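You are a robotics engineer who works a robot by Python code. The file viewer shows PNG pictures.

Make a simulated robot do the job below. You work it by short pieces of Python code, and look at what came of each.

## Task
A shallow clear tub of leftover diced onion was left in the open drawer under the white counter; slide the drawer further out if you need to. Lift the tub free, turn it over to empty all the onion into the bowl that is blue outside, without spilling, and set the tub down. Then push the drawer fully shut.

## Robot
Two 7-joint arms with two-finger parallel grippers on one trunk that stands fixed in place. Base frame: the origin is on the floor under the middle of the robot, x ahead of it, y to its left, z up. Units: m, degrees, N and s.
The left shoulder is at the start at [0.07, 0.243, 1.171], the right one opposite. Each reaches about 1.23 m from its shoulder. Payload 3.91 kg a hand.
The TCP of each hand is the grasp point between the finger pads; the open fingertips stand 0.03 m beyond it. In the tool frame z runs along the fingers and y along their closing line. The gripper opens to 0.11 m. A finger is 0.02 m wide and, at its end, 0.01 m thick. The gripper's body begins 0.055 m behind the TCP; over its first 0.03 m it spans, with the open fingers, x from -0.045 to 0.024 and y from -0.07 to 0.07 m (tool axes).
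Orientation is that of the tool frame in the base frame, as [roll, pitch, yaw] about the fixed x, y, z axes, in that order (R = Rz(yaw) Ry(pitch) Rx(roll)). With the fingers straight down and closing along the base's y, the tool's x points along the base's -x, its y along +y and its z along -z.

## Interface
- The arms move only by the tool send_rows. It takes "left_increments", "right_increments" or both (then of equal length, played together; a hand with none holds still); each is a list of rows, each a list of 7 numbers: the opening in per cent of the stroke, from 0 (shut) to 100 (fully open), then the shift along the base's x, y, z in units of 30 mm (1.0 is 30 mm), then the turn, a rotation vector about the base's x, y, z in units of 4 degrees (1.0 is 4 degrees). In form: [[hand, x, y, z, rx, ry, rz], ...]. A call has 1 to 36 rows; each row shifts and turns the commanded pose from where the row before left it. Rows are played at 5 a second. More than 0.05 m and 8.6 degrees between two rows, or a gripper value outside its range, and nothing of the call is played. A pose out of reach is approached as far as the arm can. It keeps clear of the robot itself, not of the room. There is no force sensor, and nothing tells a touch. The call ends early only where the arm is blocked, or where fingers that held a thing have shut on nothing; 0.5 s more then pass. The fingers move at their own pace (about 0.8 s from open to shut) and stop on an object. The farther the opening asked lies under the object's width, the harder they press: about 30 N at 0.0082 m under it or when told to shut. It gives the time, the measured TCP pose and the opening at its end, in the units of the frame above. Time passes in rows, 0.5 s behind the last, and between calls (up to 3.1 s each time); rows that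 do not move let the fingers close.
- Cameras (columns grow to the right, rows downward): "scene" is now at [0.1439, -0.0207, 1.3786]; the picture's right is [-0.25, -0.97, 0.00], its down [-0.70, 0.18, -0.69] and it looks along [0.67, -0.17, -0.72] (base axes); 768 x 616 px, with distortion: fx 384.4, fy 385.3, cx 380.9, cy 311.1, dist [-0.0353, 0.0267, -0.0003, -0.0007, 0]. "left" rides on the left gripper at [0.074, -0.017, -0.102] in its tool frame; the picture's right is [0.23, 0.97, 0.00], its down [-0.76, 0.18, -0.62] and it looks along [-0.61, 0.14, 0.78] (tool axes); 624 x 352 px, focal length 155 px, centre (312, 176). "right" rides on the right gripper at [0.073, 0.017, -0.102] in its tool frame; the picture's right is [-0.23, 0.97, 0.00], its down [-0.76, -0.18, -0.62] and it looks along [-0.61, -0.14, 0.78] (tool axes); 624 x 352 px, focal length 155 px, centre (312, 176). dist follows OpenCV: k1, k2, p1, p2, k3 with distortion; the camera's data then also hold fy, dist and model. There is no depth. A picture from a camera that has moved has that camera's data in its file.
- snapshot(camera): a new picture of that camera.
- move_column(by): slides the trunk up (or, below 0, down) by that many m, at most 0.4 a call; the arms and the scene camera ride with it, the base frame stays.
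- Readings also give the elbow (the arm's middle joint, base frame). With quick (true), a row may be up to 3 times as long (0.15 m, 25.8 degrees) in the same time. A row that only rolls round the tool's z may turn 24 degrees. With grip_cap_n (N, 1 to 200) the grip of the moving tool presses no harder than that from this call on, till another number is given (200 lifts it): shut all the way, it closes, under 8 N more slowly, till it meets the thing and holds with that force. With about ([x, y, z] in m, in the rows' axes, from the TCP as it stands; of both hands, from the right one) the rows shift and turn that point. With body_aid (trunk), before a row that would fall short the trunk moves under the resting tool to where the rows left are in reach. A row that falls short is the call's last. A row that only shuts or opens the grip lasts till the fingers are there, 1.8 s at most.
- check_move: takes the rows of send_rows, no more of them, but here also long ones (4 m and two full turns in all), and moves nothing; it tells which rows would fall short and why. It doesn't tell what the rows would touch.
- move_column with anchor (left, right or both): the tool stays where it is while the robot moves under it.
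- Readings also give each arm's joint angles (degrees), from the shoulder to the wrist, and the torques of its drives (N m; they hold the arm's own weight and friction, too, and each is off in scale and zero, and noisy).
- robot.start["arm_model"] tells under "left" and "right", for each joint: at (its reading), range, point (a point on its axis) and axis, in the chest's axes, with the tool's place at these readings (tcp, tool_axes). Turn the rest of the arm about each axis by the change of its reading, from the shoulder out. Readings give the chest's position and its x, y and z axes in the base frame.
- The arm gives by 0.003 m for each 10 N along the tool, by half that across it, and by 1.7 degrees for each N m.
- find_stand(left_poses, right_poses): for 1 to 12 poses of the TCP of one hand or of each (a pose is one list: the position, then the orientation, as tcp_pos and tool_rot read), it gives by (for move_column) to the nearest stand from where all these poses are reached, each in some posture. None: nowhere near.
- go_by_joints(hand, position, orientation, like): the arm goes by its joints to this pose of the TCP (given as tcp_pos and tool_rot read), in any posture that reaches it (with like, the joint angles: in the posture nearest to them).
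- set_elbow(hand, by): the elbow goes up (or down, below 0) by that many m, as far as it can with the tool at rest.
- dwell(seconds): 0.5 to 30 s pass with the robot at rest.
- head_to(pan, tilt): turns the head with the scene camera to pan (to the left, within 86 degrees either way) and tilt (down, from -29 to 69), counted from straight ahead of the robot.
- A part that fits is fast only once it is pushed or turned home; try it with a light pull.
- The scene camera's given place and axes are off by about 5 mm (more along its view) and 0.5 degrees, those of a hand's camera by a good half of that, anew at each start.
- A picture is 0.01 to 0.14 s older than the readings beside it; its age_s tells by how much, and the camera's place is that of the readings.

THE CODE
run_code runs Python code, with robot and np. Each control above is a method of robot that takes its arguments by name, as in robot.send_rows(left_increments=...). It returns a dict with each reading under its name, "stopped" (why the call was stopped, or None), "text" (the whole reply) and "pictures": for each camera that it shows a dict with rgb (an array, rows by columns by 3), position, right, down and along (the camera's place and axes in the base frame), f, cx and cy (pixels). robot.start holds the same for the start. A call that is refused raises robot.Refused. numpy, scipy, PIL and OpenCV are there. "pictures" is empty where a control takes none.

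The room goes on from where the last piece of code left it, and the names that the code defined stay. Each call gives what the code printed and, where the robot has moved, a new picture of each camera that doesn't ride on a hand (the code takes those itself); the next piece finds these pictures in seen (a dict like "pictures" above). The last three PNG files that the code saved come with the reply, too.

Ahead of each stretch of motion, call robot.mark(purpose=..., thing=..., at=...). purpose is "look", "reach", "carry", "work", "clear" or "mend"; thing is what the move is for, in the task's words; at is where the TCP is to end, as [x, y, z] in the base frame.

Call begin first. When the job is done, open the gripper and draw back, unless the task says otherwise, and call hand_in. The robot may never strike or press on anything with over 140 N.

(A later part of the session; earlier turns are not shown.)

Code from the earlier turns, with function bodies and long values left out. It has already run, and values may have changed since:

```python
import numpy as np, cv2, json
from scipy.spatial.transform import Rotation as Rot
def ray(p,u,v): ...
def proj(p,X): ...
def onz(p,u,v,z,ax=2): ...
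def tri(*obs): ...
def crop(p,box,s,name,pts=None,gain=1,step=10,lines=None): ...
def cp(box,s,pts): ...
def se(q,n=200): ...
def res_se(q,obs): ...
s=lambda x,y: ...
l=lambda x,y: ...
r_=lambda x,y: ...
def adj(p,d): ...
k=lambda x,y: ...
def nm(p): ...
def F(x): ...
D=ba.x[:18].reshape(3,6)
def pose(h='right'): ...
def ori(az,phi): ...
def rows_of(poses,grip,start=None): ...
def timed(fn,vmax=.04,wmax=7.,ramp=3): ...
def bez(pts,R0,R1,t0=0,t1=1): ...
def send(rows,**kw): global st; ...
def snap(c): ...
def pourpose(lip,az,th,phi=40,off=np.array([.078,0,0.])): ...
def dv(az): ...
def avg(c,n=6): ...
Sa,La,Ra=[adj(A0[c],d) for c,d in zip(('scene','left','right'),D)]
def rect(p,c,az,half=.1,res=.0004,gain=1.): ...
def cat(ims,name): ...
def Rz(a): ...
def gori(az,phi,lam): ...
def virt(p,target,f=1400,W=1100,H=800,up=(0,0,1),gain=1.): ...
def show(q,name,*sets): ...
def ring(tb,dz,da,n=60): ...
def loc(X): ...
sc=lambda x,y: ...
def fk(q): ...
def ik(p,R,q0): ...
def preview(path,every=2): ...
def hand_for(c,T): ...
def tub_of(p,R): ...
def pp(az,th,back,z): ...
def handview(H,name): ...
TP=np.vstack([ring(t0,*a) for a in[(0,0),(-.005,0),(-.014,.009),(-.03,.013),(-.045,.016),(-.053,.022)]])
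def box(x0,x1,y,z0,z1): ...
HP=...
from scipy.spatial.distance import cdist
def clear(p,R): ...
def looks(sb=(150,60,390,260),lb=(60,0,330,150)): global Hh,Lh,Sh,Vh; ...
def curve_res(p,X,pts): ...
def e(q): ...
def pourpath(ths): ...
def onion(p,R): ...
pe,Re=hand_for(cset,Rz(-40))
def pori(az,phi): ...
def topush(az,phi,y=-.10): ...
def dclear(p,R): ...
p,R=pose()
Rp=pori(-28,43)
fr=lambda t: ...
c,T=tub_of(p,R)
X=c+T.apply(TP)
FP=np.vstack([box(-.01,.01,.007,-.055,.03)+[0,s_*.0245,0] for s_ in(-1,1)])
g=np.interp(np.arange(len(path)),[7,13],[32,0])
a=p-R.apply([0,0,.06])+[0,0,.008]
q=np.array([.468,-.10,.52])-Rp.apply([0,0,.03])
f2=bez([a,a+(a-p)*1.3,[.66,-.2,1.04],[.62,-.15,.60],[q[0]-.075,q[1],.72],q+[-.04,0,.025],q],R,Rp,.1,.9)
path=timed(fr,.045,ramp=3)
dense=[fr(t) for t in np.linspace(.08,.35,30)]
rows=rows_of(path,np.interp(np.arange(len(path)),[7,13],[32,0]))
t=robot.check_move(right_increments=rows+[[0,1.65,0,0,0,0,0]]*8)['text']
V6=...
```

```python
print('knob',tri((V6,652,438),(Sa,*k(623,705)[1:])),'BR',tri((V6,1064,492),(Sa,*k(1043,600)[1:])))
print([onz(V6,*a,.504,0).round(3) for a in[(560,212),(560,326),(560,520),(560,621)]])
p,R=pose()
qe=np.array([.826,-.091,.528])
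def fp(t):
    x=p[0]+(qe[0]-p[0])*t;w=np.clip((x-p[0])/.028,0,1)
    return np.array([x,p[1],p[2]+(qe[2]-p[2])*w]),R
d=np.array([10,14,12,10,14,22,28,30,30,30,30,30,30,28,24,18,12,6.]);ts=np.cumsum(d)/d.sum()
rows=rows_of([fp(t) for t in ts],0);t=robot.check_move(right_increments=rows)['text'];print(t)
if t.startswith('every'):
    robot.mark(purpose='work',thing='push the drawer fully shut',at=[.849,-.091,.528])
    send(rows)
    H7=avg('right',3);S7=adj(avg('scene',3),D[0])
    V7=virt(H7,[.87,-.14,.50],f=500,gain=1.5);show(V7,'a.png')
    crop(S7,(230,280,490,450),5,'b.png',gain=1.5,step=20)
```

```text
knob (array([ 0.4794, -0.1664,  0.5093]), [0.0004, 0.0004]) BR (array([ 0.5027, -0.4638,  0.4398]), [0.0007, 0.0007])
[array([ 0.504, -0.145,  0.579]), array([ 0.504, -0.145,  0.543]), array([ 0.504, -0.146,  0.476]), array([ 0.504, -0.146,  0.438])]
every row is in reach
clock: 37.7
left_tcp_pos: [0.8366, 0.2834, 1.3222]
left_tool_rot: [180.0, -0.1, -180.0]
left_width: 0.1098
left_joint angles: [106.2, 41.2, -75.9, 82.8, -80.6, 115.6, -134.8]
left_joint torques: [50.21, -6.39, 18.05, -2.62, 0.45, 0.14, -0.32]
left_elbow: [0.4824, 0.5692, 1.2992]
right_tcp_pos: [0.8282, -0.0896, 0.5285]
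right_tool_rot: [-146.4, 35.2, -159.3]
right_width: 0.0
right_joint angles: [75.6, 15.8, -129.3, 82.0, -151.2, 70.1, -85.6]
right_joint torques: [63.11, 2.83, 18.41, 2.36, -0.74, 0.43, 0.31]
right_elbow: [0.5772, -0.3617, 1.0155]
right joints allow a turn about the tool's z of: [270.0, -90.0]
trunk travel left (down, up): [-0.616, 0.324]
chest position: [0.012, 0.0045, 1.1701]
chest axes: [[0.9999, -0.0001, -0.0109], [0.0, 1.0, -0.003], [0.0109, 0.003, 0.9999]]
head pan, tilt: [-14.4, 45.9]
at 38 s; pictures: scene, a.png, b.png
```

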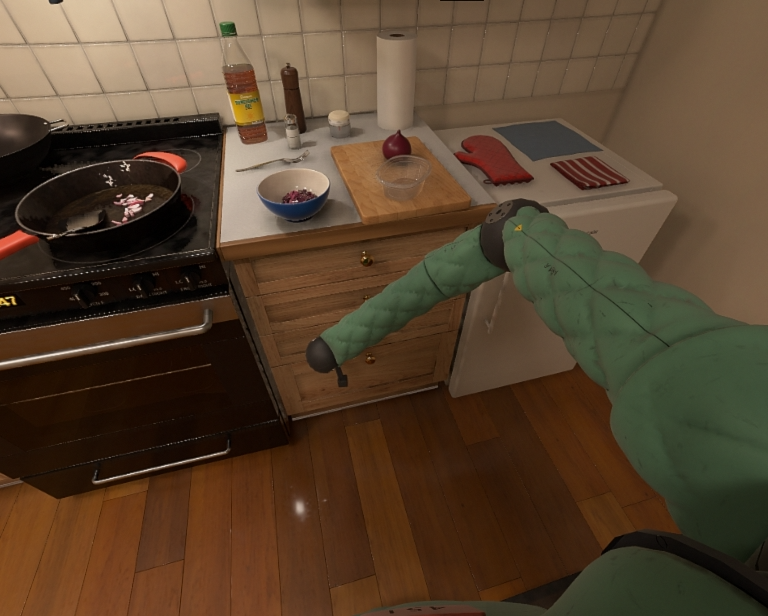

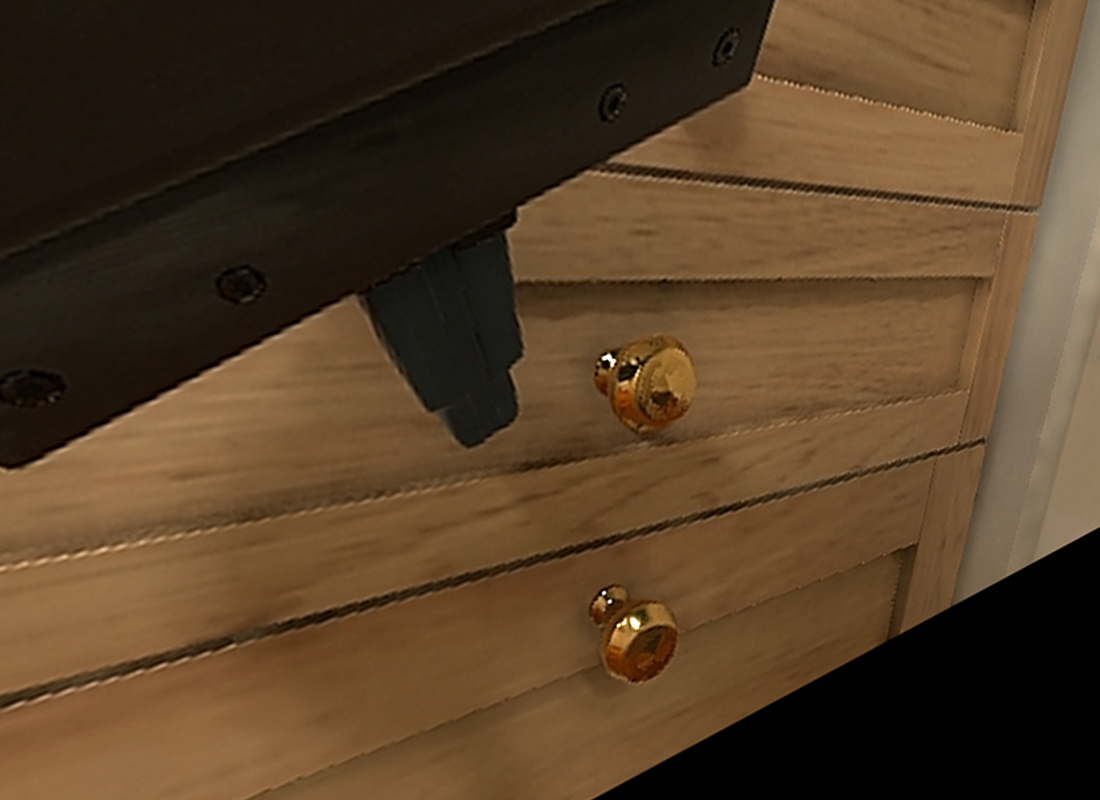

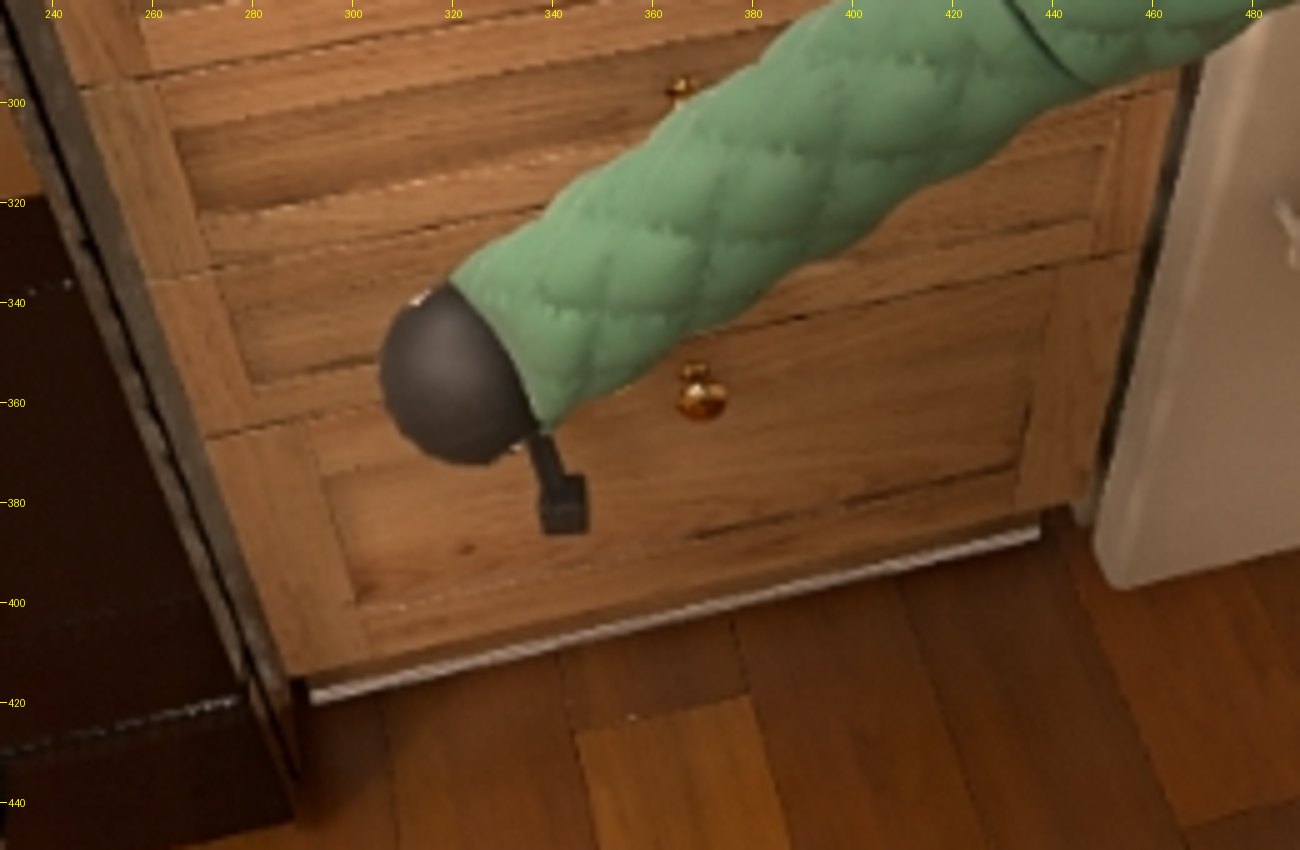

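```python
H7=avg('right',6);S7=adj(avg('scene',6),D[0])
Vz=virt(H7,[.866,-.44,.51],f=1700,W=700,H=1000,gain=1.6)
e1=np.array([[.866,-.463,z] for z in np.linspace(.3,.7,41)])
cat([show(Vz,None,e1,e1-[.005,0,0]),crop(S7,(235,285,295,385),10,None,gain=1.7)],'a.png')
print('knob',onz(V7,654,384,-.1664,1),'door knob',onz(V7,640,641,-.1664,1),tri((V7,640,641),(S7,230+702/5-.5,280+400/5-.5)))
print(onz(V7,984,440,-.4638,1),onz(V7,1037,210,-.4638,1),onz(V7,1088,0,-.4638,1),onz(V7,950,606,-.4638,1))
```

```text
knob [ 0.84172105 -0.1664      0.50934439] door knob [ 0.84190532 -0.1664      0.40400084] (array([ 0.8419, -0.1669,  0.4033]), [0.0005, 0.0005])
[ 0.86574142 -0.4638      0.43660552] [ 0.8656078  -0.4638      0.58280168] [ 0.86437801 -0.4638      0.69058699] [ 0.8633747  -0.4638      0.30848809]
at 38 s; pictures: a.png
```

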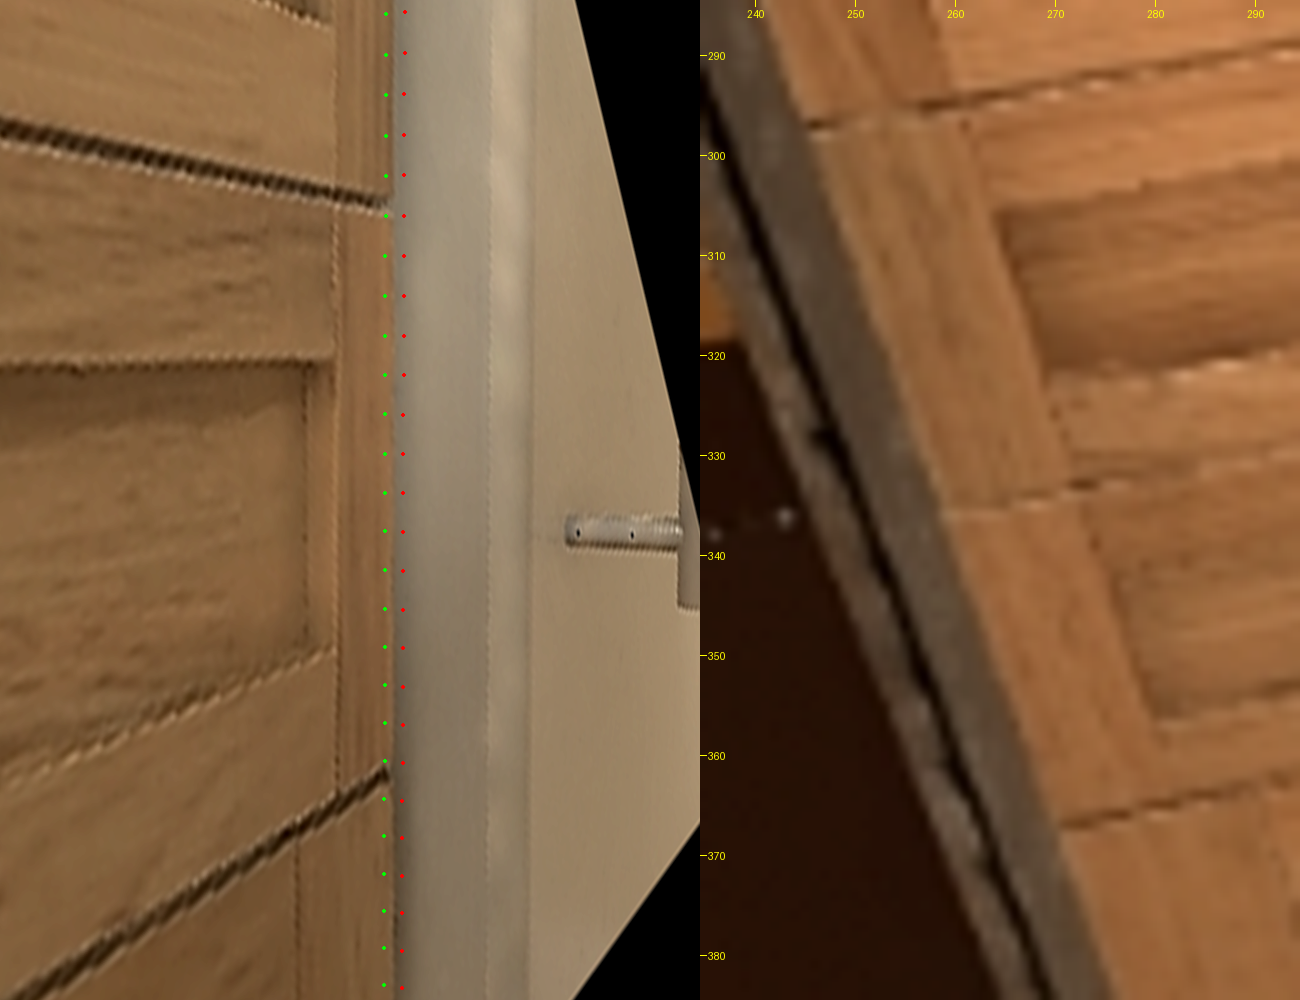

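```python
p,R=pose();q=np.array([.69,-.09,.60])
path=timed(bez([p,q],R,R),.04,ramp=2)
rows=rows_of(path,np.interp(np.arange(len(path)),[1,len(path)-2],[0,100]))
t=robot.check_move(right_increments=rows)['text'];print(t)
if t.startswith('every'):
    robot.mark(purpose='clear',thing='the shut drawer',at=q.tolist())
    send(rows)
    S8=avg('scene',3);L8=avg('left',3);H8=avg('right',3)
    crop(S8,(150,90,570,616),3,'a.png',gain=1.4,step=50)
    crop(L8,(0,0,400,200),4,'b.png',step=50)
    show(virt(H8,[.87,-.2,.50],f=700,gain=1.4),'c.png')
```

```text
every row is in reach
clock: 39.2
left_tcp_pos: [0.8364, 0.2834, 1.3223]
left_tool_rot: [180.0, -0.1, -180.0]
left_width: 0.1098
left_joint angles: [106.1, 41.2, -75.9, 82.7, -80.6, 115.6, -134.9]
left_joint torques: [49.11, -4.35, 16.75, -2.43, 0.14, -0.01, -0.18]
left_elbow: [0.4793, 0.5722, 1.3017]
right_tcp_pos: [0.6879, -0.0888, 0.6013]
right_tool_rot: [-146.7, 35.3, -159.3]
right_width: 0.1101
right_joint angles: [79.6, 21.5, -129.9, 105.7, -153.6, 85.2, -78.2]
right_joint torques: [56.41, 2.83, 19.66, 6.51, -0.47, 0.54, 0.31]
right_elbow: [0.5723, -0.4138, 1.0531]
right joints allow a turn about the tool's z of: [260.0, -100.0]
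trunk travel left (down, up): [-0.616, 0.324]
chest position: [0.0137, 0.003, 1.1695]
chest axes: [[0.9999, 0.0, -0.0102], [0.0, 1.0, -0.0027], [0.0102, 0.0027, 0.9999]]
head pan, tilt: [-14.4, 45.9]
at 39 s; pictures: scene, a.png, b.png, c.png
```

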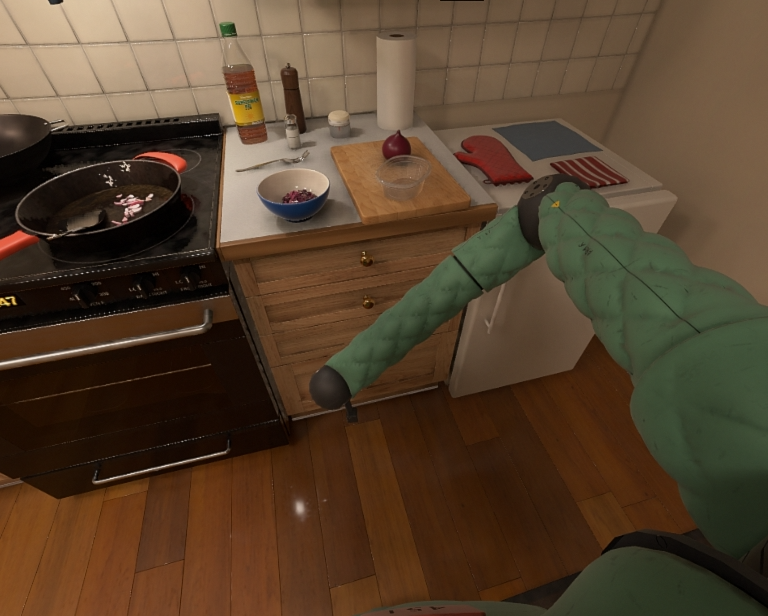

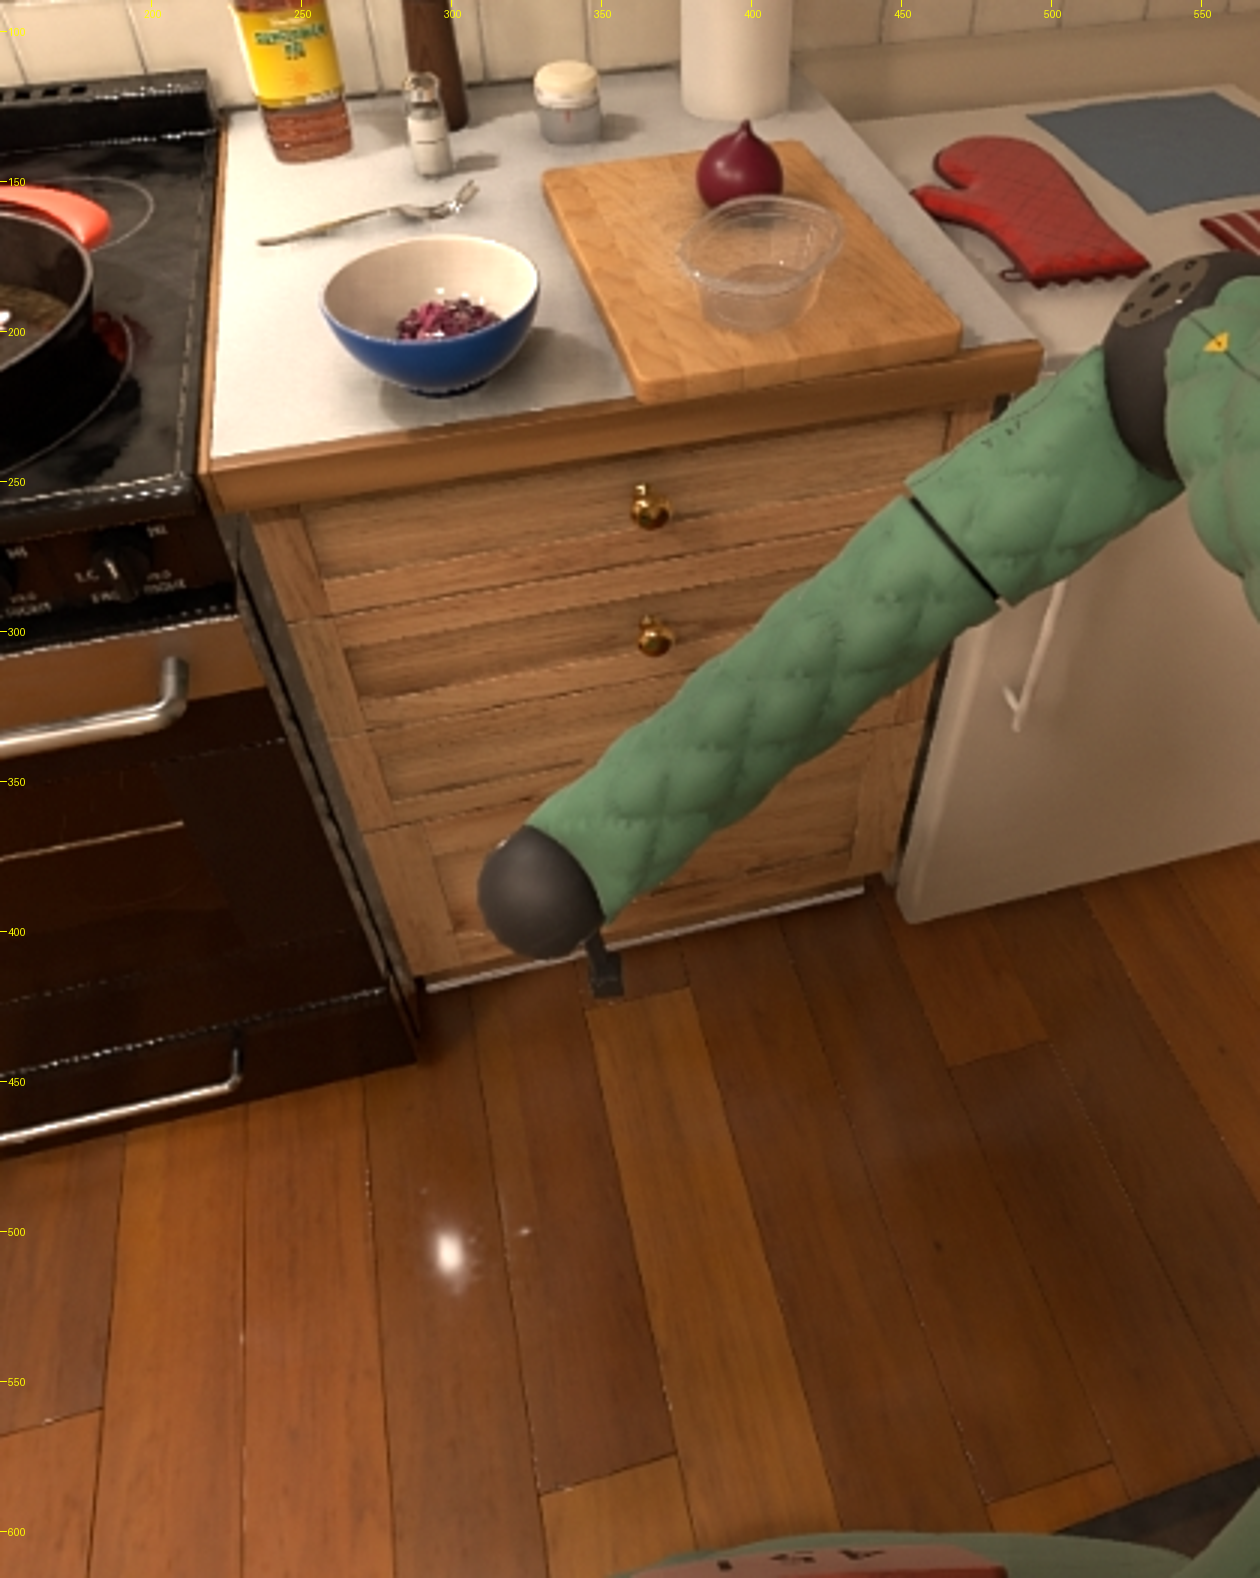

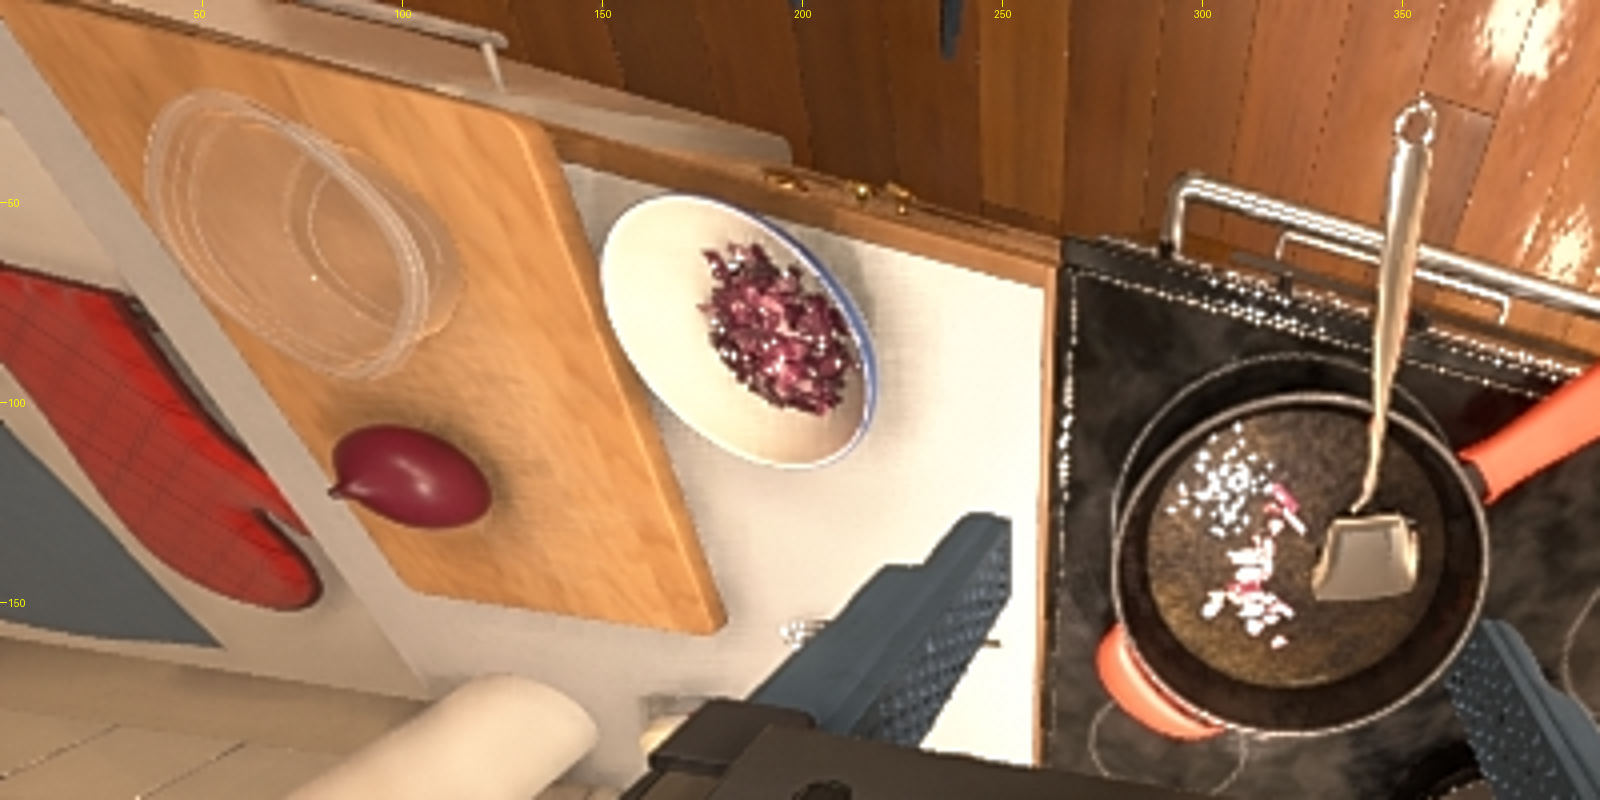

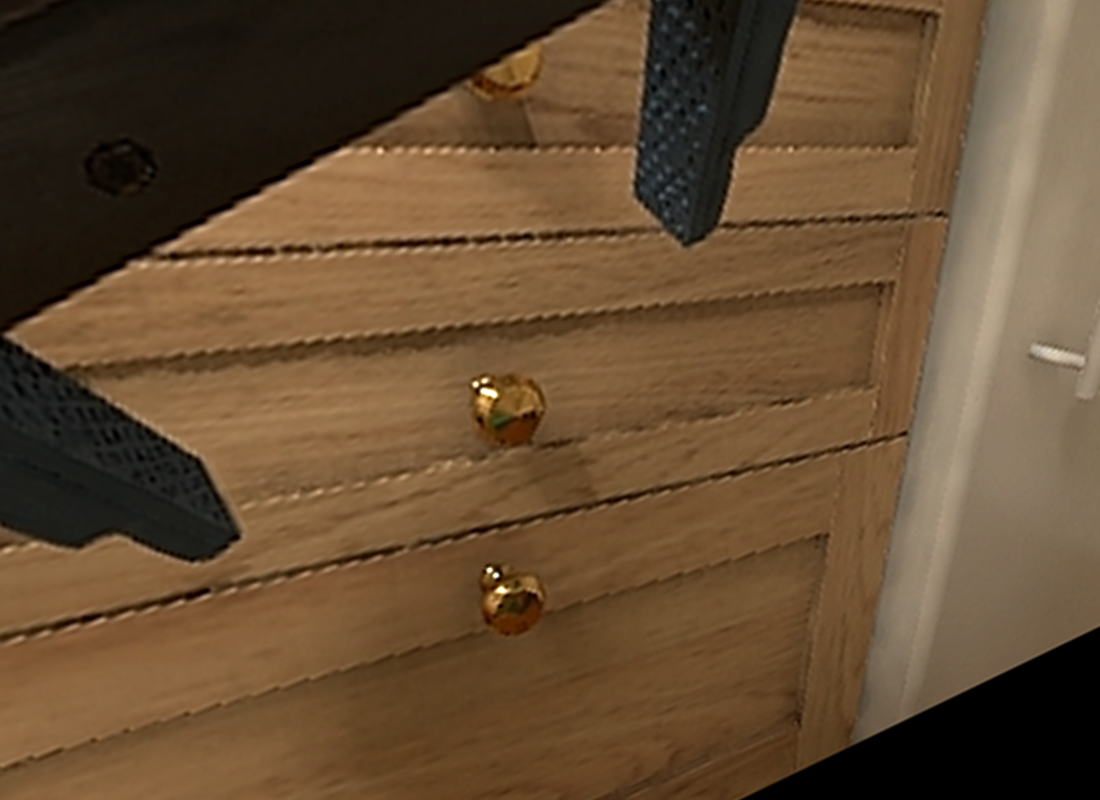

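Request:
hand_in()

```text
Handed in.
```

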